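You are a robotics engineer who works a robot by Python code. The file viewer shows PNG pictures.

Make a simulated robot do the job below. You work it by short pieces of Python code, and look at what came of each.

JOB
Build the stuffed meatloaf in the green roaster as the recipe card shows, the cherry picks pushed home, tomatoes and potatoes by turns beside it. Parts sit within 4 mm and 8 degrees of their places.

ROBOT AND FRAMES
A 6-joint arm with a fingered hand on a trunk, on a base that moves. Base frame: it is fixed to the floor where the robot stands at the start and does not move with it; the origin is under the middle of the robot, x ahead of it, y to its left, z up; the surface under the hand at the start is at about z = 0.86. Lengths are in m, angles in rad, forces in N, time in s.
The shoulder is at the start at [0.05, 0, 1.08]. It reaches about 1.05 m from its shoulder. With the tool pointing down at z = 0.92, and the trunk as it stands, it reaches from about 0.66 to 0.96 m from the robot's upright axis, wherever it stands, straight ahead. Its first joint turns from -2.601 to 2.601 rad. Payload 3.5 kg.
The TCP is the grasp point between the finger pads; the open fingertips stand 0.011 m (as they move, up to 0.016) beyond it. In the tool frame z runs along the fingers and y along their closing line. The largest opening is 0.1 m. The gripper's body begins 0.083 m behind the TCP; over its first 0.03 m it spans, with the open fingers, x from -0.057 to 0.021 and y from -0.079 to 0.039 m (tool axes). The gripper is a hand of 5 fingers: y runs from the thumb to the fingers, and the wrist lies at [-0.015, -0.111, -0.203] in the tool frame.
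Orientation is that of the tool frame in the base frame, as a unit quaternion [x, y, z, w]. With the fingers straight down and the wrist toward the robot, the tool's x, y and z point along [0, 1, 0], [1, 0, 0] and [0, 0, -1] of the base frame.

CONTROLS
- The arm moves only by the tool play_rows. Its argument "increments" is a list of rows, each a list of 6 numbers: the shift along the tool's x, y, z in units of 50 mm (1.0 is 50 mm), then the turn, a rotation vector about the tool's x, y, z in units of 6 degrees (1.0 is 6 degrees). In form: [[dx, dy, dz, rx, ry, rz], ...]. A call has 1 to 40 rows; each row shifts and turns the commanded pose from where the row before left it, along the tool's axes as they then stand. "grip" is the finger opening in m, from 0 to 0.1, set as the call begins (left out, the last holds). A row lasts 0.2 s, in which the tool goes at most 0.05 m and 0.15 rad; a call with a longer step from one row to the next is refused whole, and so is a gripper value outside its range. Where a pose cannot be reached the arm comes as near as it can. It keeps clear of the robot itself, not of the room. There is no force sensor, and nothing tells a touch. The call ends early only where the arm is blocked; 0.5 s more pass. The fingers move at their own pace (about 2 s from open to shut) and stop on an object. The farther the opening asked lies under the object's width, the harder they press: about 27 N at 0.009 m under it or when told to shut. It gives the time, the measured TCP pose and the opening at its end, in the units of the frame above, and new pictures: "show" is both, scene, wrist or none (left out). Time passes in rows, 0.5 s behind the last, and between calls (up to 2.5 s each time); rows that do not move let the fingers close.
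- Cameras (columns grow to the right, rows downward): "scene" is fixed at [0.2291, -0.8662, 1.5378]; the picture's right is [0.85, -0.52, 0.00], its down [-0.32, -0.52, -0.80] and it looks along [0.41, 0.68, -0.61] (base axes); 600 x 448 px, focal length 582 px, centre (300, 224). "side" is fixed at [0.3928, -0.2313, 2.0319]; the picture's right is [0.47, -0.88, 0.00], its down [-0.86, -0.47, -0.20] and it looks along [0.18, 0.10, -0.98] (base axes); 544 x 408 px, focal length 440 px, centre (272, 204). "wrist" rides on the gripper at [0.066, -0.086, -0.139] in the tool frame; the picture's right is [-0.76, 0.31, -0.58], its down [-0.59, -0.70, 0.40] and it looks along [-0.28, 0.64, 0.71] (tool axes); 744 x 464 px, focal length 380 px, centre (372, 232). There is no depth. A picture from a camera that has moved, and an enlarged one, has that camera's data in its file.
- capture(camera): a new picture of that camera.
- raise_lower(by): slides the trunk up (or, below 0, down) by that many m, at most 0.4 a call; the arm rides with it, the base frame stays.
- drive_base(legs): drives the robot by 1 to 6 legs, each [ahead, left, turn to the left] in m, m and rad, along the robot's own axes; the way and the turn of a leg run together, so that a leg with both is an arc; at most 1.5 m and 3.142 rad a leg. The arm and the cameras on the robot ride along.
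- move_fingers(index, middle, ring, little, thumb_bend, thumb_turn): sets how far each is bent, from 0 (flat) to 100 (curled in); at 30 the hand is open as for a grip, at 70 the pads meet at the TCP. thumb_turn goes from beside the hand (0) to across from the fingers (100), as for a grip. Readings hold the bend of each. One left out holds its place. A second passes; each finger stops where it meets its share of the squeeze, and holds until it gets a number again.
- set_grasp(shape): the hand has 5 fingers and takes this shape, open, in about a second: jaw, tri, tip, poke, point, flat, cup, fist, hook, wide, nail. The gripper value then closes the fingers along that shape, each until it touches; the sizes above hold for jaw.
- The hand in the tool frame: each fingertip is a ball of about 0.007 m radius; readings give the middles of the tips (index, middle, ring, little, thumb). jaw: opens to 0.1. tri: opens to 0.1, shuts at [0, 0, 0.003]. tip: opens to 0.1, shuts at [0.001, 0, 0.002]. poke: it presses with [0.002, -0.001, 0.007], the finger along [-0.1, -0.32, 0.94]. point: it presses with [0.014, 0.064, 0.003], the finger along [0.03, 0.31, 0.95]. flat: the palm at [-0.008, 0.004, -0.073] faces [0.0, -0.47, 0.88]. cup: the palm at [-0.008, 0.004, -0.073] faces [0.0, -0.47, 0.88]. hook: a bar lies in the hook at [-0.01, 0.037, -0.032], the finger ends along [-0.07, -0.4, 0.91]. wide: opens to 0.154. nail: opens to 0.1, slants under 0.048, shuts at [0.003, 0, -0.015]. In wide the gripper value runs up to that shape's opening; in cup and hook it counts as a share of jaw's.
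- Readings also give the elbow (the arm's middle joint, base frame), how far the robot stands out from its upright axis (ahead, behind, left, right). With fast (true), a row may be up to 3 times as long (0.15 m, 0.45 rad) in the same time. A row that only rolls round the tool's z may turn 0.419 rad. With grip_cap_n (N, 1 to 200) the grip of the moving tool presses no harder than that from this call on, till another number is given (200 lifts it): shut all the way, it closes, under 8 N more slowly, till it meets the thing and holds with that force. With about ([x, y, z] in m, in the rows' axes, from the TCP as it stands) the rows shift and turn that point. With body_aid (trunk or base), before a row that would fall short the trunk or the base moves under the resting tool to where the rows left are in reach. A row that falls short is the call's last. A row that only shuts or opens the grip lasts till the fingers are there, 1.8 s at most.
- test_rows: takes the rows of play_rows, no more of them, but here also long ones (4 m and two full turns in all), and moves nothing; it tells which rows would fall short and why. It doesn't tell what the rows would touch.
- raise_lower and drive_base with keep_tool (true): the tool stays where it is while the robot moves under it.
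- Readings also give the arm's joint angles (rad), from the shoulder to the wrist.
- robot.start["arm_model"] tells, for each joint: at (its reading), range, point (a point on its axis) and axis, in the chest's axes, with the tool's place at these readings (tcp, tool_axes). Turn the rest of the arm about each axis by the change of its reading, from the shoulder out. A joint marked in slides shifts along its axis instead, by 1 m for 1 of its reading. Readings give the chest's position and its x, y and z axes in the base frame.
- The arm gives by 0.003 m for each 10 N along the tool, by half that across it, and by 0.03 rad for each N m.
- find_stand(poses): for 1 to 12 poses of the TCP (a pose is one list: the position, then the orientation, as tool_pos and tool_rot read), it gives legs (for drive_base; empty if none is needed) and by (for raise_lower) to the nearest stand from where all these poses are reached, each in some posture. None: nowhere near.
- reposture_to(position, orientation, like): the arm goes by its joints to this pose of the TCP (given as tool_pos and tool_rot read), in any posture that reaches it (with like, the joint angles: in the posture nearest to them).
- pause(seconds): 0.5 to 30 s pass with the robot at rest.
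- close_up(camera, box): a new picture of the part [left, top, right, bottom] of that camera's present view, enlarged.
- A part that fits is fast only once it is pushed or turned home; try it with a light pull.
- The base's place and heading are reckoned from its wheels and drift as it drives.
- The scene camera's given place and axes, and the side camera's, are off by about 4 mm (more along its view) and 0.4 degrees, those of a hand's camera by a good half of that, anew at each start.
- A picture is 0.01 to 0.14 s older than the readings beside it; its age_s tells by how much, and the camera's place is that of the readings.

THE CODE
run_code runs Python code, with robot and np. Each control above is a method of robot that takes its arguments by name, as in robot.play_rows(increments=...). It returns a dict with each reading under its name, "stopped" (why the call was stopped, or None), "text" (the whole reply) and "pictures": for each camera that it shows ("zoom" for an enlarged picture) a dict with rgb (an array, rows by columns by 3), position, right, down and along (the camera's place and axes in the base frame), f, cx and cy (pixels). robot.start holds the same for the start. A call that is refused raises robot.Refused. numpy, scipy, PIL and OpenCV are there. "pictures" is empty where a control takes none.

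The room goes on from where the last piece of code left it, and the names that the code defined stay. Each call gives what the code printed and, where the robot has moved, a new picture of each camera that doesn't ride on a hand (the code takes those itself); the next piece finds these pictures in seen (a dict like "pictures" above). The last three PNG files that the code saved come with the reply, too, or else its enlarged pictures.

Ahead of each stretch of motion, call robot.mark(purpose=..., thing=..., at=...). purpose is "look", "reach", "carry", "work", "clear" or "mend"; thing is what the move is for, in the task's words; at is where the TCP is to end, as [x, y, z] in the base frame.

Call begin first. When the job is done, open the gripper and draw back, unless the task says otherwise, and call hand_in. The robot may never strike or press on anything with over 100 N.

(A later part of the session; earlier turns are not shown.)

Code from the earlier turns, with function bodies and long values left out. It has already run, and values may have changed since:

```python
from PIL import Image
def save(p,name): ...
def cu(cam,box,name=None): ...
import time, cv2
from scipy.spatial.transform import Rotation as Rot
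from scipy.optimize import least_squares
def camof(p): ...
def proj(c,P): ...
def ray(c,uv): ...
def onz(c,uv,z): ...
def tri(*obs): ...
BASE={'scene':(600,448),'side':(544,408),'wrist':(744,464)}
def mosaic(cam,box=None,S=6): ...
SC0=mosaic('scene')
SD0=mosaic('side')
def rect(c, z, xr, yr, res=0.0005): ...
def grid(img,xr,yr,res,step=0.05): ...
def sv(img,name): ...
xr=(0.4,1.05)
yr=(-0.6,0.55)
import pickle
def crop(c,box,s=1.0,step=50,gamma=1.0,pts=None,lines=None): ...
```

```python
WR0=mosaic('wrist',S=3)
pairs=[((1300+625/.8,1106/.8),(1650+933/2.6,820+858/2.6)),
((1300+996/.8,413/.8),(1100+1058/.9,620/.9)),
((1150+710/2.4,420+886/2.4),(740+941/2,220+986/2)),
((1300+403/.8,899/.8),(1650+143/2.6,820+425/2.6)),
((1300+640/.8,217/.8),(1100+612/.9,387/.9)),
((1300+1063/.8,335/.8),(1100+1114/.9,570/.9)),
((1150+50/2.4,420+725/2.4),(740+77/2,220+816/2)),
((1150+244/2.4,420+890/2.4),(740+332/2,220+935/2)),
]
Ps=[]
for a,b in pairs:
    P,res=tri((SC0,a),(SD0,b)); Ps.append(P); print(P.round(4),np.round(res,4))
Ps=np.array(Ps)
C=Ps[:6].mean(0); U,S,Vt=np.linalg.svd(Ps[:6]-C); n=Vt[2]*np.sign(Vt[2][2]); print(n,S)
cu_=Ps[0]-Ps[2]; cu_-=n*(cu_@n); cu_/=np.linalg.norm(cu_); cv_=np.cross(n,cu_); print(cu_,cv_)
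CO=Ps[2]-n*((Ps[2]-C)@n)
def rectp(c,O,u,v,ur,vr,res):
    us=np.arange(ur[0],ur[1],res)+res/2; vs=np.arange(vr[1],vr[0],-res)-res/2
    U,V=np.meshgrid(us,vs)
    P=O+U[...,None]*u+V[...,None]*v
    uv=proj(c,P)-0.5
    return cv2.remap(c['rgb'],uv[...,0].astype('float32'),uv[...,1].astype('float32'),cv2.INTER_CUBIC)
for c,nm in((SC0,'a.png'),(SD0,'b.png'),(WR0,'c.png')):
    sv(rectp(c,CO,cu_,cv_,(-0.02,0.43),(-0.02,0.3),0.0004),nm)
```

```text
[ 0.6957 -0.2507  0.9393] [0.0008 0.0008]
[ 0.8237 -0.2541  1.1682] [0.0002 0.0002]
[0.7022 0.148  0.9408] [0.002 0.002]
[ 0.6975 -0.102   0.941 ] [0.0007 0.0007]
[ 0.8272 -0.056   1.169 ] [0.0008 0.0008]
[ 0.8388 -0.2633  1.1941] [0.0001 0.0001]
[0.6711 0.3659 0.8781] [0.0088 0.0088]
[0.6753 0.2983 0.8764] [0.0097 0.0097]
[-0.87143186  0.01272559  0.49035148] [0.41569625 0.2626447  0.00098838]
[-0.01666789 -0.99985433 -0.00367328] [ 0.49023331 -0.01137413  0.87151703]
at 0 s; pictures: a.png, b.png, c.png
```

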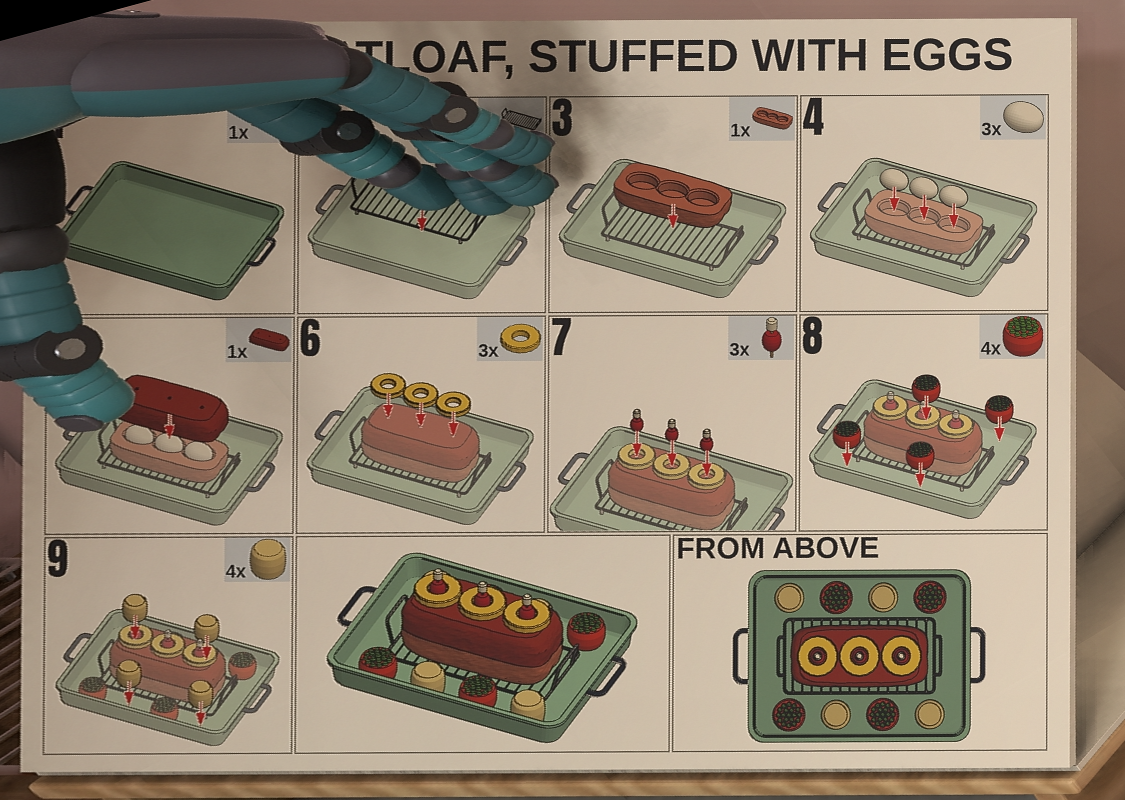

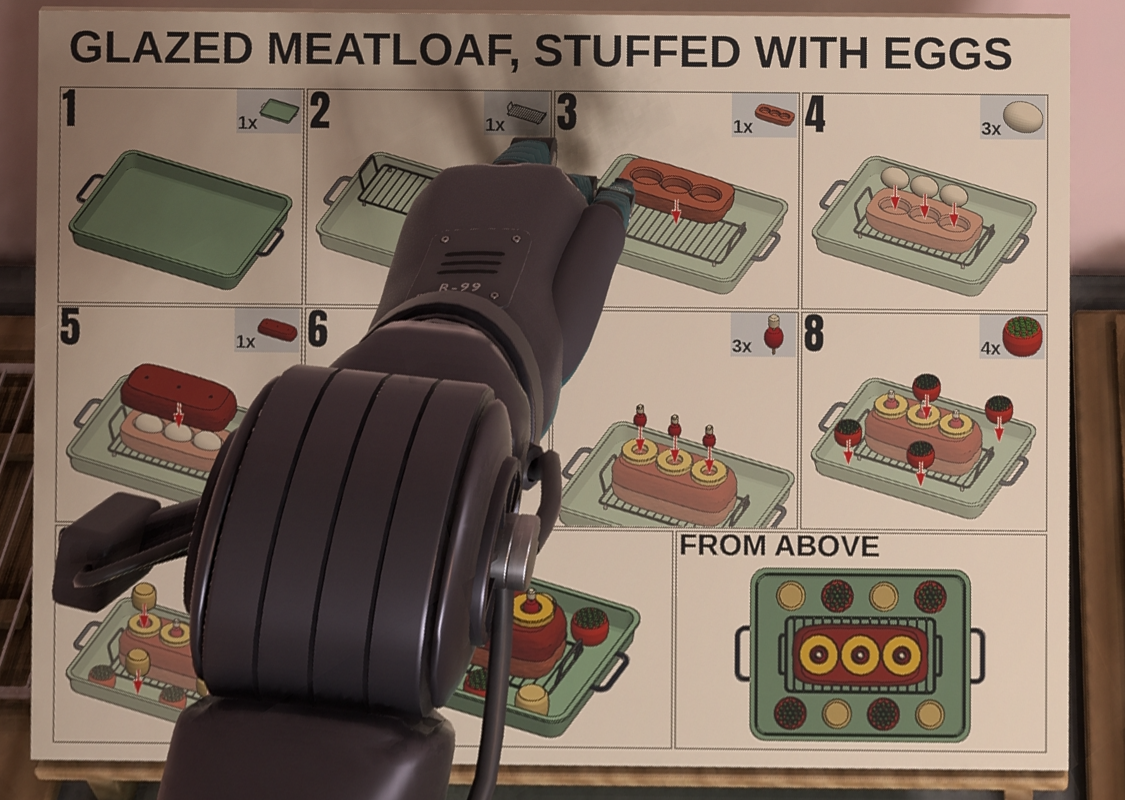

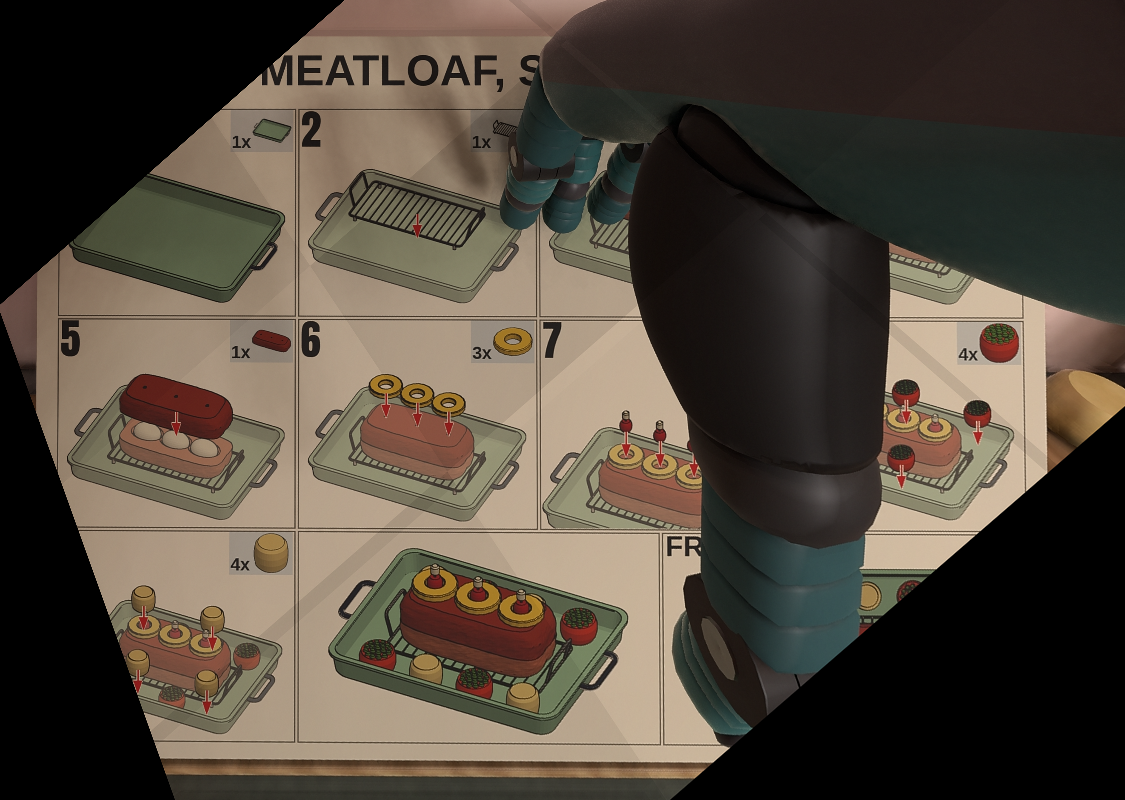

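```python
def gray(im,s1=1.0,s2=8.0):
    g=cv2.cvtColor(im,cv2.COLOR_RGB2GRAY).astype('float32')
    g=np.log(g+10)
    return cv2.GaussianBlur(g,(0,0),s1)-cv2.GaussianBlur(g,(0,0),s2)
def planematch(c1,c2,O,u,v,ur,vr,res,half=20,search=30,thr=0.75,maxn=150,s1=1.0,mind=20,minq=0.01):
    i1=rectp(c1,O,u,v,ur,vr,res); i2=rectp(c2,O,u,v,ur,vr,res)
    g1=gray(i1,s1); g2=gray(i2,s1)
    pts=cv2.goodFeaturesToTrack(g1,maxn*4,minq,mind,blockSize=half)
    out=[]
    if pts is None: return out
    H,W=g1.shape
    for x,y in pts.reshape(-1,2).astype(int):
        m=half+search
        if x<m or y<m or x>=W-m or y>=H-m: continue
        if i1[y-half:y+half+1,x-half:x+half+1].sum(-1).min()==0: continue
        T=g1[y-half:y+half+1,x-half:x+half+1]; S=g2[y-m:y+m+1,x-m:x+m+1]
        R=cv2.matchTemplate(S,T,cv2.TM_CCOEFF_NORMED)
        j,i=np.unravel_index(R.argmax(),R.shape); s=R[j,i]
        if s<thr or i in(0,2*search) or j in (0,2*search): continue
        R2=R.copy(); R2[max(0,j-5):j+6,max(0,i-5):i+6]=-1
        if R2.max()>s-0.12: continue
        N=R[j-1:j+2,i-1:i+2]
        g=np.array([(N[1,2]-N[1,0])/2,(N[2,1]-N[0,1])/2]); Hh=np.array([[N[1,2]+N[1,0]-2*s,(N[2,2]+N[0,0]-N[0,2]-N[2,0])/4],[0,N[2,1]+N[0,1]-2*s]]); Hh[1,0]=Hh[0,1]
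        d=-np.linalg.solve(Hh,g)
        if np.abs(d).max()>1: continue
        x2=x+i-search+d[0]; y2=y+j-search+d[1]
        P1=O+(ur[0]+(x+.5)*res)*u+(vr[1]-(y+.5)*res)*v; P2=O+(ur[0]+(x2+.5)*res)*u+(vr[1]-(y2+.5)*res)*v
        out.append((proj(c1,P1),proj(c2,P2),s,P1,P2))
    return out[:maxn]
ex,ey,ez=np.eye(3)
M={}
M['card_sc_sd']=planematch(SC0,SD0,CO,cu_,cv_,(-0.03,0.44),(-0.03,0.31),0.0004)
M['card_sc_wr']=planematch(SC0,WR0,CO,cu_,cv_,(-0.03,0.44),(-0.03,0.31),0.0004)
M['card_sd_wr']=planematch(SD0,WR0,CO,cu_,cv_,(-0.03,0.44),(-0.03,0.31),0.0004)
M['table']=planematch(SC0,SD0,np.array([0,0,0.865]),-ey,ex,(-0.45,0.8),(0.35,0.92),0.0005,search=40,thr=0.6)
M['loaf']=planematch(SC0,SD0,np.array([0,0,0.91]),-ey,ex,(-0.45,-0.13),(0.41,0.59),0.0005,half=14,search=40,thr=0.6,mind=12)
M['floor']=planematch(SC0,SD0,np.array([0,0,0.0]),-ey,ex,(-0.9,0.5),(0.0,0.9),0.001,half=25,search=40,thr=0.6)
for k,m in M.items():
    print(k,len(m))
for k in('table','loaf','floor'):
    for a,b,s,P1,P2 in M[k]:
        P,res=tri((SC0,a),(SD0,b)); print(k,P.round(4),np.round(res[0],4),round(s,2))
xr=(0,0.9);yr=(-0.5,0.9)
sv(grid(rect(SD0,0,xr,yr,0.0012),xr,yr,0.0012,0.1),'a.png')
sv(grid(rect(SC0,0,xr,yr,0.0012),xr,yr,0.0012,0.1),'b.png')
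```

```text
card_sc_sd 150
card_sc_wr 145
card_sd_wr 84
table 29
loaf 117
floor 0
table [ 0.4707 -0.3428  0.8602] 0.0101 0.62
table [ 0.4703 -0.4069  0.8579] 0.0109 0.67
table [0.748  0.4007 0.8737] 0.0009 0.76
table [0.752  0.3916 0.8733] 0.0012 0.81
table [ 0.6366 -0.6002  0.8928] 0.0029 0.76
table [ 0.7495 -0.4883  0.8892] 0.0021 0.83
table [ 0.6526 -0.2931  0.8844] 0.0005 0.7
table [ 0.5386 -0.4828  0.8853] 0.0015 0.77
table [0.521  0.3508 0.8691] 0.0036 0.81
table [0.5199 0.2889 0.8679] 0.0042 0.8
table [ 0.5239 -0.4714  0.8857] 0.0015 0.91
table [ 0.7376 -0.4755  0.8897] 0.002 0.85
table [0.5057 0.4053 0.8694] 0.0029 0.72
table [ 0.5243 -0.482   0.8857] 0.0015 0.91
table [ 0.739  -0.4883  0.8894] 0.0022 0.93
table [0.5043 0.342  0.8691] 0.0039 0.78
table [ 0.8688 -0.3387  0.8753] 0.0039 0.64
table [0.5262 0.3946 0.8691] 0.0039 0.65
table [0.5001 0.3508 0.8693] 0.003 0.76
table [0.5037 0.2821 0.868 ] 0.0035 0.8
table [0.4939 0.2962 0.8681] 0.0032 0.83
table [0.5163 0.3414 0.8688] 0.0034 0.81
table [ 0.7838 -0.4105  0.8824] 0.0016 0.89
table [0.5104 0.3498 0.8692] 0.0037 0.79
table [ 0.7283 -0.5063  0.8822] 0.0013 0.87
table [ 0.7549 -0.4719  0.89  ] 0.0022 0.67
table [ 0.5096 -0.4956  0.8794] 0.001 0.82
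table [0.6512 0.2257 0.8506] 0.0067 0.68
table [0.5269 0.3435 0.8684] 0.0034 0.8
loaf [0.508  0.2715 0.9122] 0.0029 0.82
loaf [0.5063 0.2102 0.912 ] 0.0025 0.9
loaf [0.51   0.3304 0.9121] 0.0033 0.92
loaf [0.5094 0.3126 0.8947] 0.0031 0.75
loaf [0.504  0.3901 0.9143] 0.0037 0.8
loaf [0.5256 0.3377 0.9145] 0.0036 0.87
loaf [0.4933 0.3784 0.9112] 0.0036 0.82
loaf [0.4723 0.3564 0.9137] 0.0036 0.9
loaf [0.5417 0.2515 0.9148] 0.0029 0.91
loaf [0.5022 0.3166 0.8947] 0.0031 0.8
loaf [0.5128 0.3149 0.9114] 0.0033 0.67
loaf [0.5263 0.2905 0.9146] 0.0033 0.86
loaf [0.5363 0.3565 0.9148] 0.0035 0.92
loaf [0.5406 0.2219 0.9147] 0.0027 0.89
loaf [0.5406 0.2445 0.9148] 0.0028 0.91
loaf [0.4576 0.2804 0.9135] 0.0032 0.76
loaf [0.5192 0.1912 0.9144] 0.0026 0.85
loaf [0.4955 0.2035 0.9121] 0.0027 0.84
loaf [0.4903 0.2078 0.9121] 0.003 0.86
loaf [0.4874 0.3317 0.9126] 0.0038 0.87
loaf [0.4997 0.209  0.9121] 0.0025 0.86
loaf [0.4817 0.39   0.914 ] 0.0038 0.69
loaf [0.4568 0.2565 0.9135] 0.0034 0.78
loaf [0.5334 0.2625 0.9147] 0.003 0.98
loaf [0.5445 0.3267 0.9149] 0.0033 0.75
loaf [0.5127 0.2633 0.9115] 0.0032 0.81
loaf [0.4909 0.2686 0.9121] 0.0031 0.85
loaf [0.5384 0.2813 0.9148] 0.003 0.97
loaf [0.5057 0.3789 0.9112] 0.0036 0.74
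loaf [0.4937 0.2612 0.9121] 0.0024 0.82
loaf [0.4617 0.2261 0.9136] 0.0029 0.96
loaf [0.4694 0.3875 0.9138] 0.0038 0.62
loaf [0.5347 0.2456 0.9148] 0.0029 0.97
loaf [0.5386 0.3371 0.9148] 0.0033 0.9
loaf [0.5263 0.3049 0.9145] 0.0033 0.82
loaf [0.5058 0.321  0.9117] 0.0039 0.83
loaf [0.5202 0.3877 0.9146] 0.0036 0.9
loaf [0.4578 0.3011 0.9136] 0.0034 0.73
loaf [0.5321 0.2101 0.9146] 0.0027 0.99
loaf [0.5291 0.2988 0.9147] 0.0032 0.94
loaf [0.5315 0.3853 0.9148] 0.0036 0.63
loaf [0.5316 0.2028 0.9146] 0.0026 0.95
loaf [0.4976 0.3373 0.9121] 0.0033 0.63
loaf [0.4606 0.366  0.9136] 0.0038 0.61
loaf [0.5248 0.2183 0.9145] 0.0028 0.93
loaf [0.4888 0.3227 0.9123] 0.0026 0.84
loaf [0.5025 0.2626 0.9119] 0.0031 0.88
loaf [0.5192 0.209  0.9142] 0.0024 0.76
loaf [0.5241 0.2279 0.9144] 0.0029 0.72
loaf [0.5264 0.2572 0.9146] 0.003 0.95
loaf [0.5315 0.3651 0.9147] 0.0036 0.94
loaf [0.474  0.3166 0.9138] 0.0033 0.93
loaf [0.5379 0.3817 0.9123] 0.0023 0.65
loaf [0.489  0.3156 0.9112] 0.0034 0.74
loaf [0.5055 0.1951 0.9141] 0.0026 0.96
loaf [0.4642 0.3322 0.9137] 0.0035 0.95
loaf [0.5333 0.3344 0.9147] 0.0034 0.97
loaf [0.4685 0.3132 0.9138] 0.0033 0.98
loaf [0.5445 0.3351 0.9149] 0.0033 0.71
loaf [0.473  0.2066 0.9137] 0.0028 0.98
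loaf [0.4701 0.1945 0.9135] 0.0028 0.7
loaf [0.4887 0.1969 0.9139] 0.0027 0.96
loaf [0.4655 0.1999 0.9136] 0.0027 0.9
loaf [0.5341 0.3184 0.9148] 0.0033 0.95
loaf [0.4669 0.2766 0.9137] 0.0032 0.96
loaf [0.4569 0.2392 0.9135] 0.003 0.72
loaf [0.4629 0.3476 0.9137] 0.0036 0.79
loaf [0.5418 0.3    0.9148] 0.0031 0.78
loaf [0.4956 0.3873 0.9139] 0.0037 0.75
loaf [0.4848 0.213  0.9121] 0.0029 0.88
loaf [0.5385 0.3227 0.9149] 0.0033 0.89
loaf [0.4703 0.3698 0.9137] 0.0036 0.96
loaf [0.4676 0.2191 0.9137] 0.0029 0.98
loaf [0.5104 0.3831 0.9116] 0.004 0.67
loaf [0.4873 0.3806 0.9116] 0.0034 0.88
loaf [0.5346 0.2234 0.9147] 0.0027 0.97
loaf [0.5288 0.233  0.9146] 0.0029 0.93
loaf [0.5147 0.3776 0.9118] 0.0039 0.78
loaf [0.5421 0.2386 0.9148] 0.0028 0.92
loaf [0.4628 0.2455 0.9136] 0.003 0.94
loaf [0.5236 0.2693 0.9145] 0.0031 0.92
loaf [0.5396 0.2298 0.9147] 0.0028 0.91
loaf [0.4716 0.3236 0.9138] 0.0034 0.98
loaf [0.4693 0.3618 0.9138] 0.0036 0.97
loaf [0.5405 0.343  0.9149] 0.0033 0.7
loaf [0.462  0.2842 0.9136] 0.0032 0.95
loaf [0.5294 0.3508 0.9146] 0.0035 0.87
loaf [0.4708 0.2666 0.9137] 0.0031 0.97
loaf [0.5293 0.3295 0.9147] 0.0034 0.96
loaf [0.4711 0.3389 0.9138] 0.0034 0.97
loaf [0.5396 0.2141 0.9146] 0.0027 0.88
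loaf [0.5307 0.2181 0.9146] 0.0027 0.98
loaf [0.524  0.2375 0.914 ] 0.0032 0.7
loaf [0.4708 0.2572 0.9137] 0.003 0.95
loaf [0.467  0.3807 0.9137] 0.0038 0.77
loaf [0.5371 0.2052 0.9146] 0.0027 0.93
loaf [0.5258 0.3705 0.9145] 0.0037 0.67
loaf [0.5104 0.191  0.9142] 0.0026 0.87
loaf [0.523  0.2506 0.9145] 0.0029 0.77
loaf [0.4655 0.3748 0.9137] 0.0037 0.77
loaf [0.467  0.2067 0.9137] 0.0028 0.96
loaf [0.4641 0.2994 0.9137] 0.0033 0.96
loaf [0.5238 0.3168 0.9146] 0.0033 0.93
loaf [0.4684 0.2845 0.9137] 0.0032 0.97
loaf [0.5435 0.3183 0.9148] 0.0032 0.72
loaf [0.5326 0.2938 0.9147] 0.0032 0.98
loaf [0.4622 0.3189 0.9136] 0.0034 0.86
loaf [0.4609 0.3132 0.9134] 0.0036 0.68
loaf [0.4977 0.1934 0.9139] 0.0027 0.84
loaf [0.5261 0.3816 0.9146] 0.0036 0.98
loaf [0.4608 0.2346 0.9136] 0.0029 0.92
loaf [0.5387 0.2599 0.9148] 0.0029 0.98
loaf [0.4844 0.3205 0.9113] 0.0033 0.84
loaf [0.4977 0.3867 0.9113] 0.0036 0.76
loaf [0.4759 0.1966 0.9138] 0.0027 0.98
loaf [0.5309 0.2705 0.9147] 0.003 0.97
loaf [0.4704 0.3028 0.9138] 0.0032 0.96
at 0 s; pictures: a.png, b.png
```

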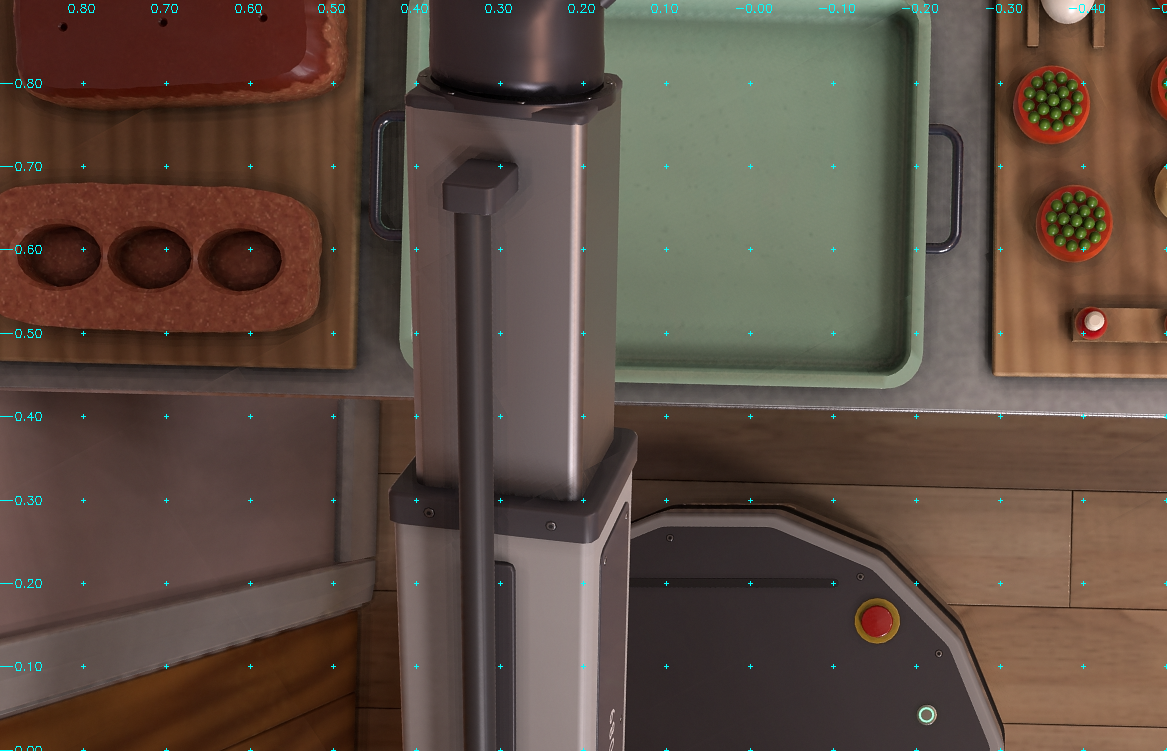

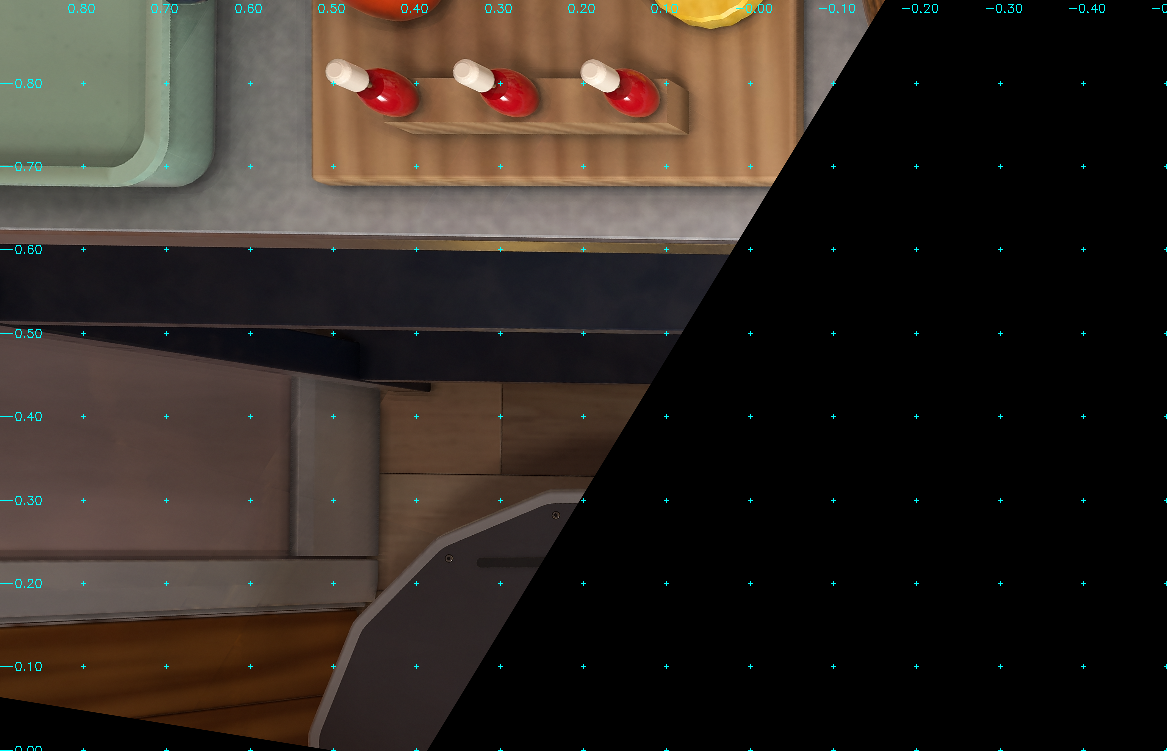

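```python
st=robot.start
def Tof(r):
    return np.array(r['tool_pos'],float), Rot.from_quat(r['tool_rot']).as_matrix()
p0,R0=Tof(st)
tips=p0+np.array(st['fingertips'])@R0.T
print(st['tool_pos'],st['tool_rot'], R0.round(4))
sv(crop(SC0,[1500,0,2200,560],1.8,pts=tips),'a.png')
sv(crop(WR0,[700,350,1700,1392],1.1,pts=tips,step=100,gamma=0.7),'b.png')
sv(crop(SD0,[1450,380,1900,760],2.6,pts=tips,gamma=0.7),'c.png')
print((WR0['pos']-p0)@R0, WR0['R']@R0)
```

```text
[0.7412, -0.0447, 1.1386] [0.707, 0.707, 0.0, 0.0] [[ 0.  1.  0.]
 [ 1.  0.  0.]
 [ 0.  0. -1.]]
[ 0.0672 -0.0883 -0.14  ] [[-0.75710047  0.30617346 -0.57711064]
 [-0.58852232 -0.70314628  0.39903232]
 [-0.2836201   0.64175005  0.71254229]]
at 0 s; pictures: a.png, b.png, c.png
```

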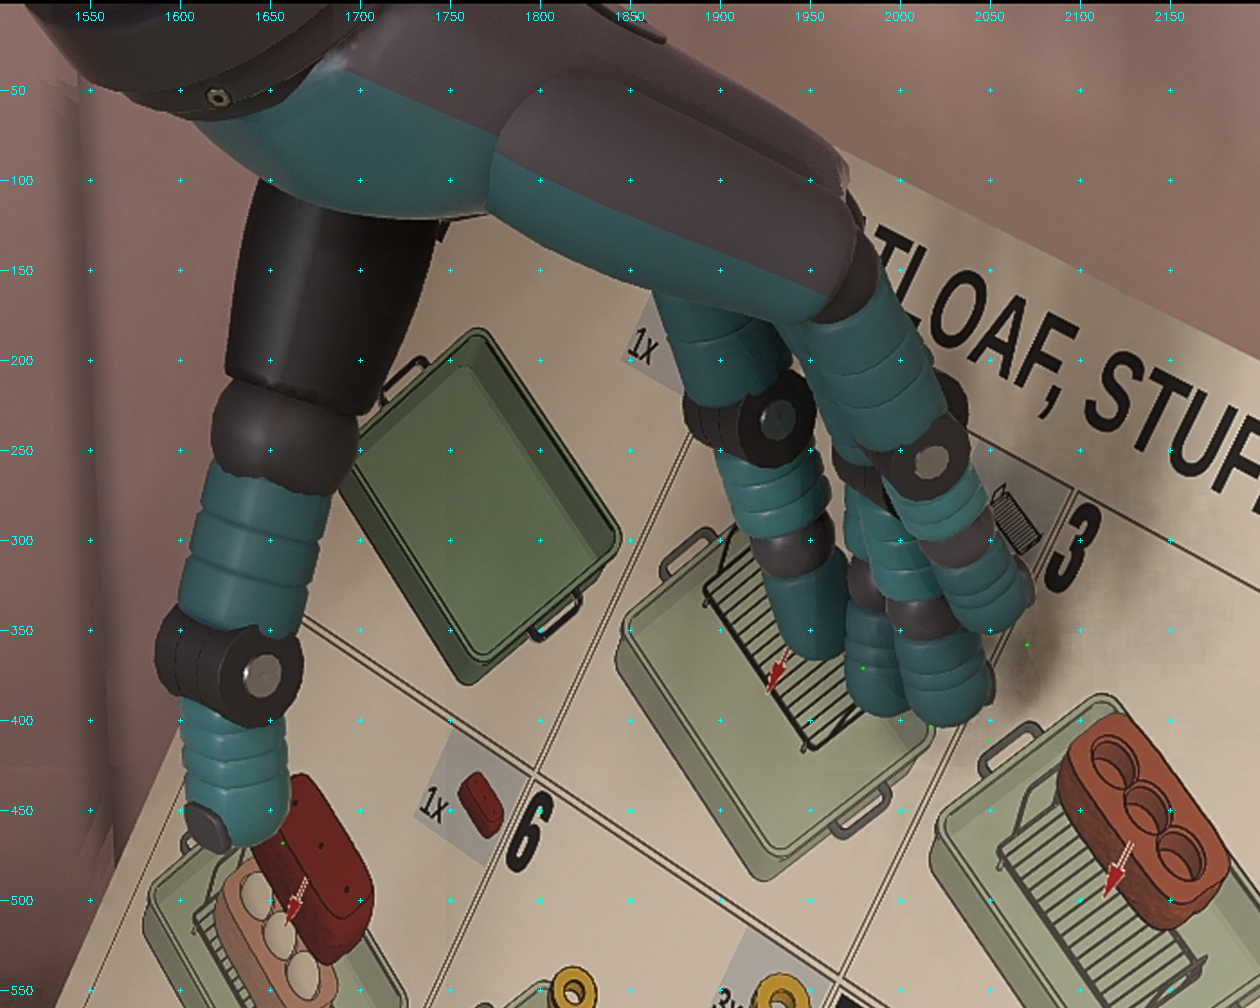

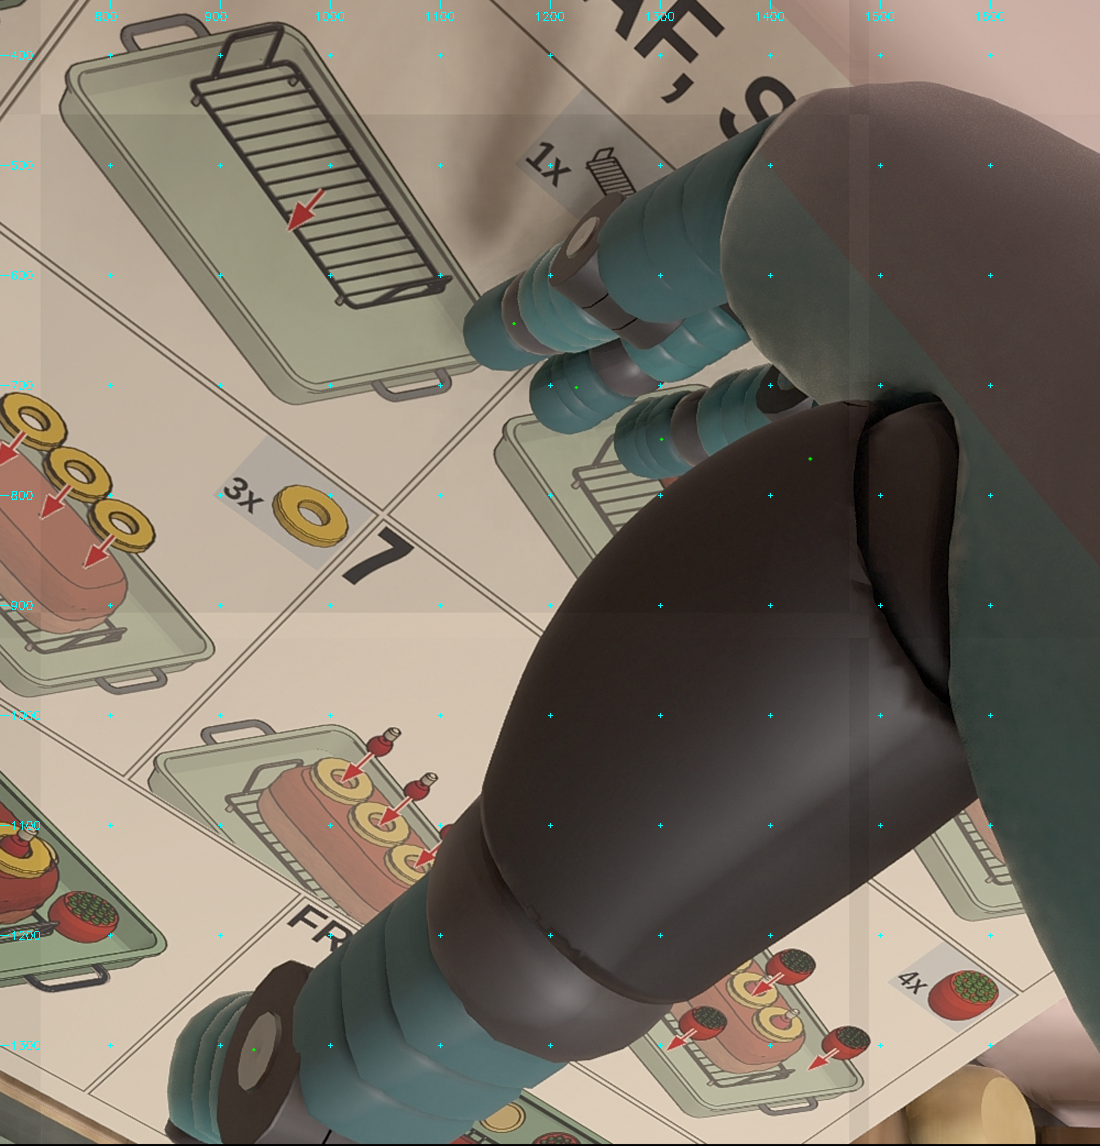

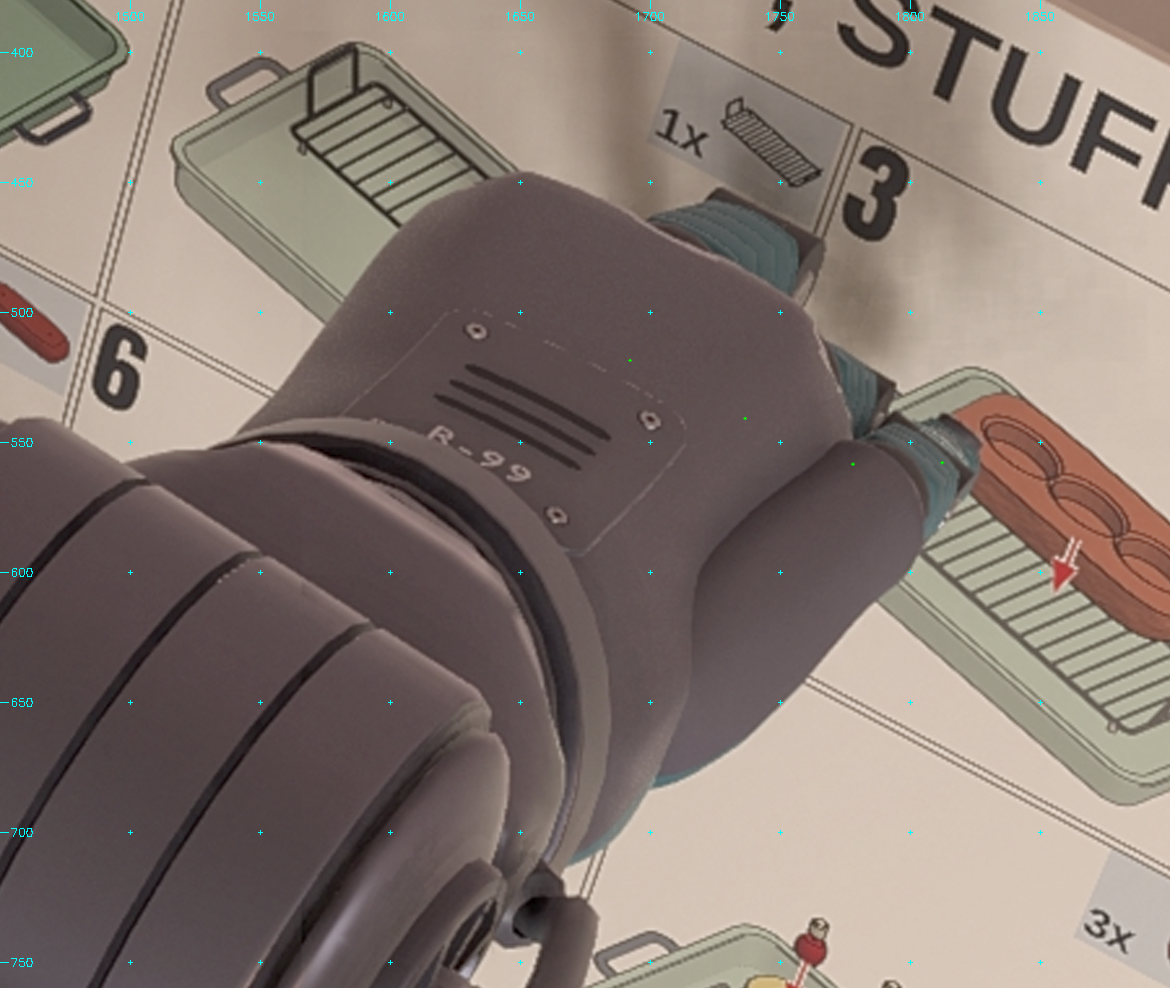

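```python
sv(crop(SC0,[2400,1100,3600,2688],0.75,step=100),'a.png')
sv(crop(SD0,[2300,900,3264,2448],0.75,step=100),'b.png')
```

```text
at 0 s; pictures: a.png, b.png
```

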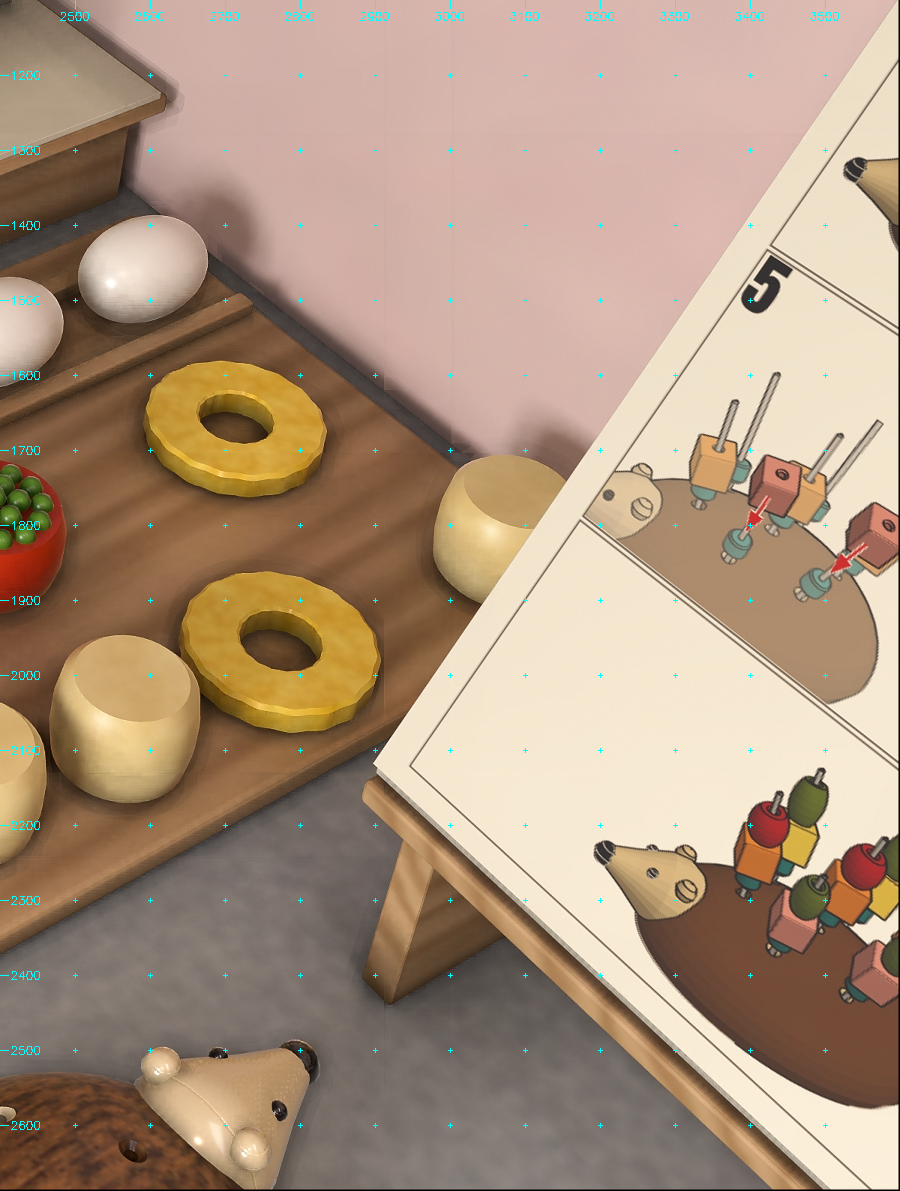

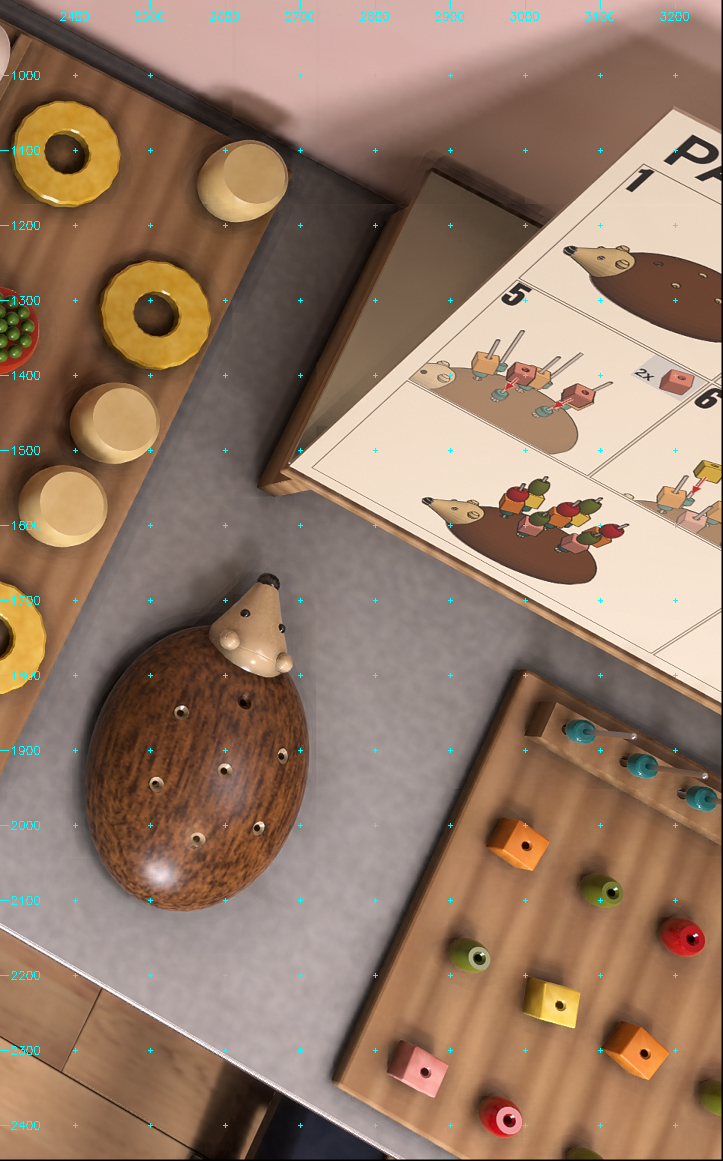

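```python
pp=[((2400+410/.75,1100+766/.75),(2300+313/.75,900+467/.75)),((2400+770/.75,1100+246/.75),(2300+520/.75,900+279/.75)),((2400+850/.75,1100+995/.75),(2300+568/.75,900+548/.75))]
Q=np.array([tri((SC0,a),(SD0,b))[0] for a,b in pp]); print(Q)
n2=np.cross(Q[2]-Q[0],Q[1]-Q[0]); n2/=np.linalg.norm(n2); v2=Q[1]-Q[0]; v2/=np.linalg.norm(v2); u2=np.cross(v2,n2); print(n2,u2)
M['card2']=planematch(SC0,SD0,Q[0],u2,v2,(-0.03,0.25),(-0.03,0.28),0.0004)
M['rings']=planematch(SC0,SD0,np.array([0,0,0.8865]),-ey,ex,(0.3,0.57),(0.45,0.89),0.0004,half=30,search=25,thr=0.7,mind=15)
M['counter']=planematch(SC0,SD0,np.array([0,0,0.864]),-ey,ex,(0.15,0.75),(0.35,0.80),0.0005,half=30,search=20,thr=0.7,mind=25,s1=2,minq=0.0001)
print({k:len(v) for k,v in M.items()})
for k in('rings','counter'):
    for a,b,s,P1,P2 in M[k]:
        P,res=tri((SC0,a),(SD0,b)); print(k,P.round(4),np.round(res[0],4),round(s,2))
```

```text
[[ 0.68927564 -0.57429922  0.95829621]
 [ 0.77521205 -0.57623651  1.11162584]
 [ 0.70428805 -0.69794478  0.98931851]]
[-0.87211807  0.01680228  0.4890069 ] [-0.02004565 -0.99979809 -0.00139731]
{'card_sc_sd': 150, 'card_sc_wr': 145, 'card_sd_wr': 84, 'table': 29, 'loaf': 117, 'floor': 0, 'card2': 34, 'rings': 43, 'counter': 9}
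rings [ 0.8095 -0.3989  0.8908] 0.0019 0.71
rings [ 0.7475 -0.4869  0.8895] 0.0021 0.79
rings [ 0.5371 -0.4816  0.8855] 0.0016 0.72
rings [ 0.802  -0.3903  0.891 ] 0.0017 0.73
rings [ 0.802  -0.3844  0.891 ] 0.0016 0.72
rings [ 0.802  -0.3993  0.8908] 0.0018 0.78
rings [ 0.5255 -0.4816  0.8856] 0.0015 0.86
rings [ 0.5251 -0.4724  0.8856] 0.0015 0.81
rings [ 0.7391 -0.487   0.8895] 0.0021 0.87
rings [ 0.7387 -0.4772  0.8897] 0.002 0.84
rings [ 0.5254 -0.4663  0.886 ] 0.0014 0.88
rings [ 0.7449 -0.4722  0.89  ] 0.002 0.76
rings [ 0.7539 -0.4823  0.8897] 0.0023 0.72
rings [ 0.7856 -0.4095  0.8826] 0.0014 0.8
rings [ 0.8305 -0.3698  0.8912] 0.0018 0.89
rings [ 0.7304 -0.5077  0.8825] 0.0009 0.74
rings [ 0.5066 -0.4933  0.8792] 0.0011 0.77
rings [ 0.5119 -0.498   0.8794] 0.001 0.77
rings [ 0.7474 -0.4787  0.8897] 0.0021 0.71
rings [ 0.7248 -0.5021  0.882 ] 0.0015 0.81
rings [ 0.6603 -0.5006  0.8871] 0.0002 0.72
rings [ 0.792  -0.4162  0.8828] 0.0012 0.78
rings [ 0.8253 -0.3633  0.891 ] 0.0021 0.82
rings [ 0.836  -0.3747  0.8914] 0.0017 0.89
rings [ 0.5181 -0.5006  0.8797] 0.0007 0.71
rings [ 0.8409 -0.4032  0.8912] 0.0018 0.87
rings [ 0.5279 -0.4078  0.8839] 0.0007 0.81
rings [ 0.8334 -0.4118  0.8906] 0.0019 0.89
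rings [ 0.5083 -0.4551  0.8854] 0.0016 0.83
rings [ 0.7666 -0.5031  0.8893] 0.0022 0.82
rings [ 0.7768 -0.4936  0.89  ] 0.0022 0.87
rings [ 0.5543 -0.4516  0.8857] 0.0019 0.88
rings [ 0.6546 -0.4946  0.8862] 0.0006 0.74
rings [ 0.7689 -0.4588  0.8897] 0.0023 0.87
rings [ 0.7749 -0.4642  0.89  ] 0.0021 0.85
rings [ 0.8191 -0.4838  0.8849] 0.0023 0.91
rings [ 0.7708 -0.494   0.89  ] 0.0022 0.89
rings [ 0.5257 -0.3968  0.8827] 0.001 0.88
rings [ 0.8224 -0.4191  0.8901] 0.0018 0.89
rings [ 0.735  -0.4524  0.8888] 0.002 0.91
rings [ 0.5964 -0.4729  0.8824] 0.0017 0.9
rings [ 0.821  -0.4781  0.886 ] 0.0022 0.88
rings [ 0.7654 -0.4523  0.8896] 0.0024 0.87
counter [ 0.5667 -0.5031  0.8727] 0.0004 0.72
counter [ 0.6144 -0.5391  0.8661] 0.0022 0.76
counter [ 0.671  -0.5635  0.8665] 0.0026 0.97
counter [ 0.6658 -0.549   0.8662] 0.0025 0.96
counter [ 0.6724 -0.6113  0.8668] 0.0029 0.85
counter [ 0.6411 -0.5489  0.8659] 0.0024 0.97
counter [ 0.652  -0.5426  0.8662] 0.0023 0.92
counter [ 0.6563 -0.5585  0.8662] 0.0024 0.97
counter [ 0.5784 -0.4977  0.8772] 0.0014 0.91
at 0 s; pictures: none, as the robot has not moved
```

```python
def corr(c,d):
    c2=dict(c); c2['pos']=c['pos']+d[:3]; c2['R']=c['R']@Rot.from_rotvec(d[3:6]).as_matrix().T
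    return c2
def corrw(c,d,Rt):
    return corr(c,np.r_[Rt@d[:3],Rt@d[3:6]])
def arr(m): return np.array([x[0] for x in m]),np.array([x[1] for x in m])
def onplane(c,uv,n,d0):
    d=ray(c,uv); t=(d0-c['pos']@n)/(d@n); return c['pos']+d*t[...,None]
def filt(m,c1,c2,fn): return [x for x in m if fn(tri((c1,x[0]),(c2,x[1]))[0])]
loafm=filt(M['loaf'],SC0,SD0,lambda P:abs(P[2]-(0.9136+(P[0]-0.46)*0.0152))<0.0003)
ringm=filt(M['rings'],SC0,SD0,lambda P:abs(P[2]-(0.8856+(P[0]-0.525)*0.0185))<0.0005)
cntm=filt(M['counter'],SC0,SD0,lambda P:P[2]<0.868)
print(len(loafm),len(ringm),len(cntm))
tipsT=np.array([[0.006,0.056,0],[-0.011,0.057,0.004],[-0.028,0.058,0],[-0.043,0.054,-0.021],[0,-0.058,0.003]])
tip_sc=np.array([(1954,344),(1992,376),(2025,379),(2048,329),(1632,443)],float)
tip_wr=np.array([(1157,650),(1214.5,710),(1289,753)],float)
def nrm(a,b): 
    return np.array([-np.cos(a)*np.cos(b),np.cos(a)*np.sin(b),np.sin(a)])
def resid(x,verbose=False):
    sc=corr(SC0,x[0:6]); sd=corr(SD0,x[6:12]); wr=corrw(WR0,x[12:18],R0)
    out={}
    def pl(name,m,c1,c2,n,d,s):
        a,b=arr(m); out[name]=((proj(c2,onplane(c1,a,n,d))-b)/s).ravel()
    n1=nrm(x[18],x[19]); n2=nrm(x[21],x[22])
    pl('c1',M['card_sc_sd'],sc,sd,n1,x[20],1.0); pl('c2',M['card_sc_wr'],sc,wr,n1,x[20],1.5); pl('c3',M['card_sd_wr'],sd,wr,n1,x[20],1.5)
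    pl('card2',M['card2'],sc,sd,n2,x[23],1.0)
    pl('loaf',loafm,sc,sd,ez,x[24],1.0); pl('ring',ringm,sc,sd,ez,x[25],1.5); pl('cnt',cntm,sc,sd,ez,x[26],1.0)
    T=p0+x[27:30]+tipsT@R0.T
    out['tsc']=((proj(sc,T)-tip_sc)/5).ravel(); out['twr']=((proj(wr,T[:3])-tip_wr)/6).ravel()
    out['prior']=np.r_[x[0:3]/0.005,x[3:6]/0.006,x[6:9]/0.005,x[9:12]/0.006,x[12:15]/0.0025,x[15:18]/0.004,x[27:30]/0.0007]
    if verbose:
        for k,v in out.items(): print(k,len(v),'rms',np.sqrt(np.mean(v**2)).round(3),'med',np.median(np.abs(v)).round(3))
    return np.concatenate(list(out.values()))
x0=np.zeros(30); x0[18]=0.512;x0[19]=0.015;x0[20]=n@C; x0[21]=0.511;x0[22]=0.019;x0[23]=n2@Q[0]; x0[24:27]=[0.914,0.887,0.866]
sol=least_squares(resid,x0,loss='soft_l1',x_scale=0.001)
X=sol.x; resid(X,True)
cov=np.linalg.inv(sol.jac.T@sol.jac)
np.set_printoptions(suppress=True,linewidth=150)
print(X.round(4)); print(np.sqrt(np.diag(cov)).round(4))
```

```text
88 25 7
c1 300 rms 1.84 med 0.049
c2 290 rms 2.534 med 0.146
c3 168 rms 11.492 med 0.148
card2 68 rms 0.216 med 0.084
loaf 176 rms 0.255 med 0.13
ring 50 rms 0.49 med 0.23
cnt 14 rms 0.383 med 0.235
tsc 10 rms 0.228 med 0.147
twr 6 rms 0.346 med 0.154
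prior 21 rms 0.58 med 0.328
[ 0.0016 -0.0015 -0.0059  0.0003  0.0037 -0.0068 -0.004  -0.0008  0.0016 -0.0027 -0.0054  0.0029 -0.0011  0.003  -0.0001  0.0003 -0.0014  0.0003
  0.5241  0.022  -0.1451  0.5237  0.0223 -0.1357  0.9067  0.8805  0.859  -0.0001  0.0001  0.    ]
[0.0031 0.0034 0.0017 0.0006 0.0008 0.0028 0.0019 0.0016 0.0033 0.0008 0.0011 0.0028 0.001  0.0011 0.0009 0.0011 0.0007 0.0028 0.0009 0.0028 0.0016
 0.0024 0.0044 0.0044 0.0014 0.0015 0.0016 0.0007 0.0007 0.0007]
at 0 s; pictures: none, as the robot has not moved
```

```python
def inl(m,c1,c2,n,d,thr):
    a,b=arr(m); e=np.linalg.norm(proj(c2,onplane(c1,a,n,d))-b,axis=1); return [x for x,ee in zip(m,e) if ee<thr]
sc=corr(SC0,X[0:6]); sd=corr(SD0,X[6:12]); wr=corrw(WR0,X[12:18],R0); n1=nrm(X[18],X[19])
M['card_sc_sd']=inl(M['card_sc_sd'],sc,sd,n1,X[20],0.6); M['card_sc_wr']=inl(M['card_sc_wr'],sc,wr,n1,X[20],1.2); M['card_sd_wr']=inl(M['card_sd_wr'],sd,wr,n1,X[20],1.2)
def resid2(x): return np.r_[resid(x),(x[18]-np.pi/6)/0.0002,(x[21]-np.pi/6)/0.0002,(x[26]-0.86)/0.0015]
sol=least_squares(resid2,X,loss='soft_l1',x_scale=0.001); X=sol.x; resid(X,True); print(X.round(4))
SC=corr(SC0,X[0:6]); SD=corr(SD0,X[6:12]); WR=corrw(WR0,X[12:18],R0); n1=nrm(X[18],X[19]); d1=X[20]
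sv(crop(SC,[700,880,2000,1850],1.0,step=100),'a.png')
sv(crop(SD,[900,740,2000,1750],1.1,step=100),'b.png')
```

```text
c1 296 rms 0.094 med 0.051
c2 286 rms 0.236 med 0.135
c3 156 rms 0.208 med 0.114
card2 68 rms 0.219 med 0.082
loaf 176 rms 0.253 med 0.127
ring 50 rms 0.495 med 0.24
cnt 14 rms 0.378 med 0.235
tsc 10 rms 0.255 med 0.193
twr 6 rms 0.337 med 0.176
prior 21 rms 0.584 med 0.292
[ 0.0019 -0.0007 -0.0062  0.0003  0.0034 -0.0068 -0.0039 -0.0007  0.0008 -0.0027 -0.0057  0.003  -0.0013  0.0029 -0.0002 -0.0003 -0.0012  0.0001
  0.5236  0.0221 -0.1456  0.5236  0.0219 -0.1355  0.907   0.881   0.8594 -0.0001  0.0001  0.0002]
at 0 s; pictures: a.png, b.png
```

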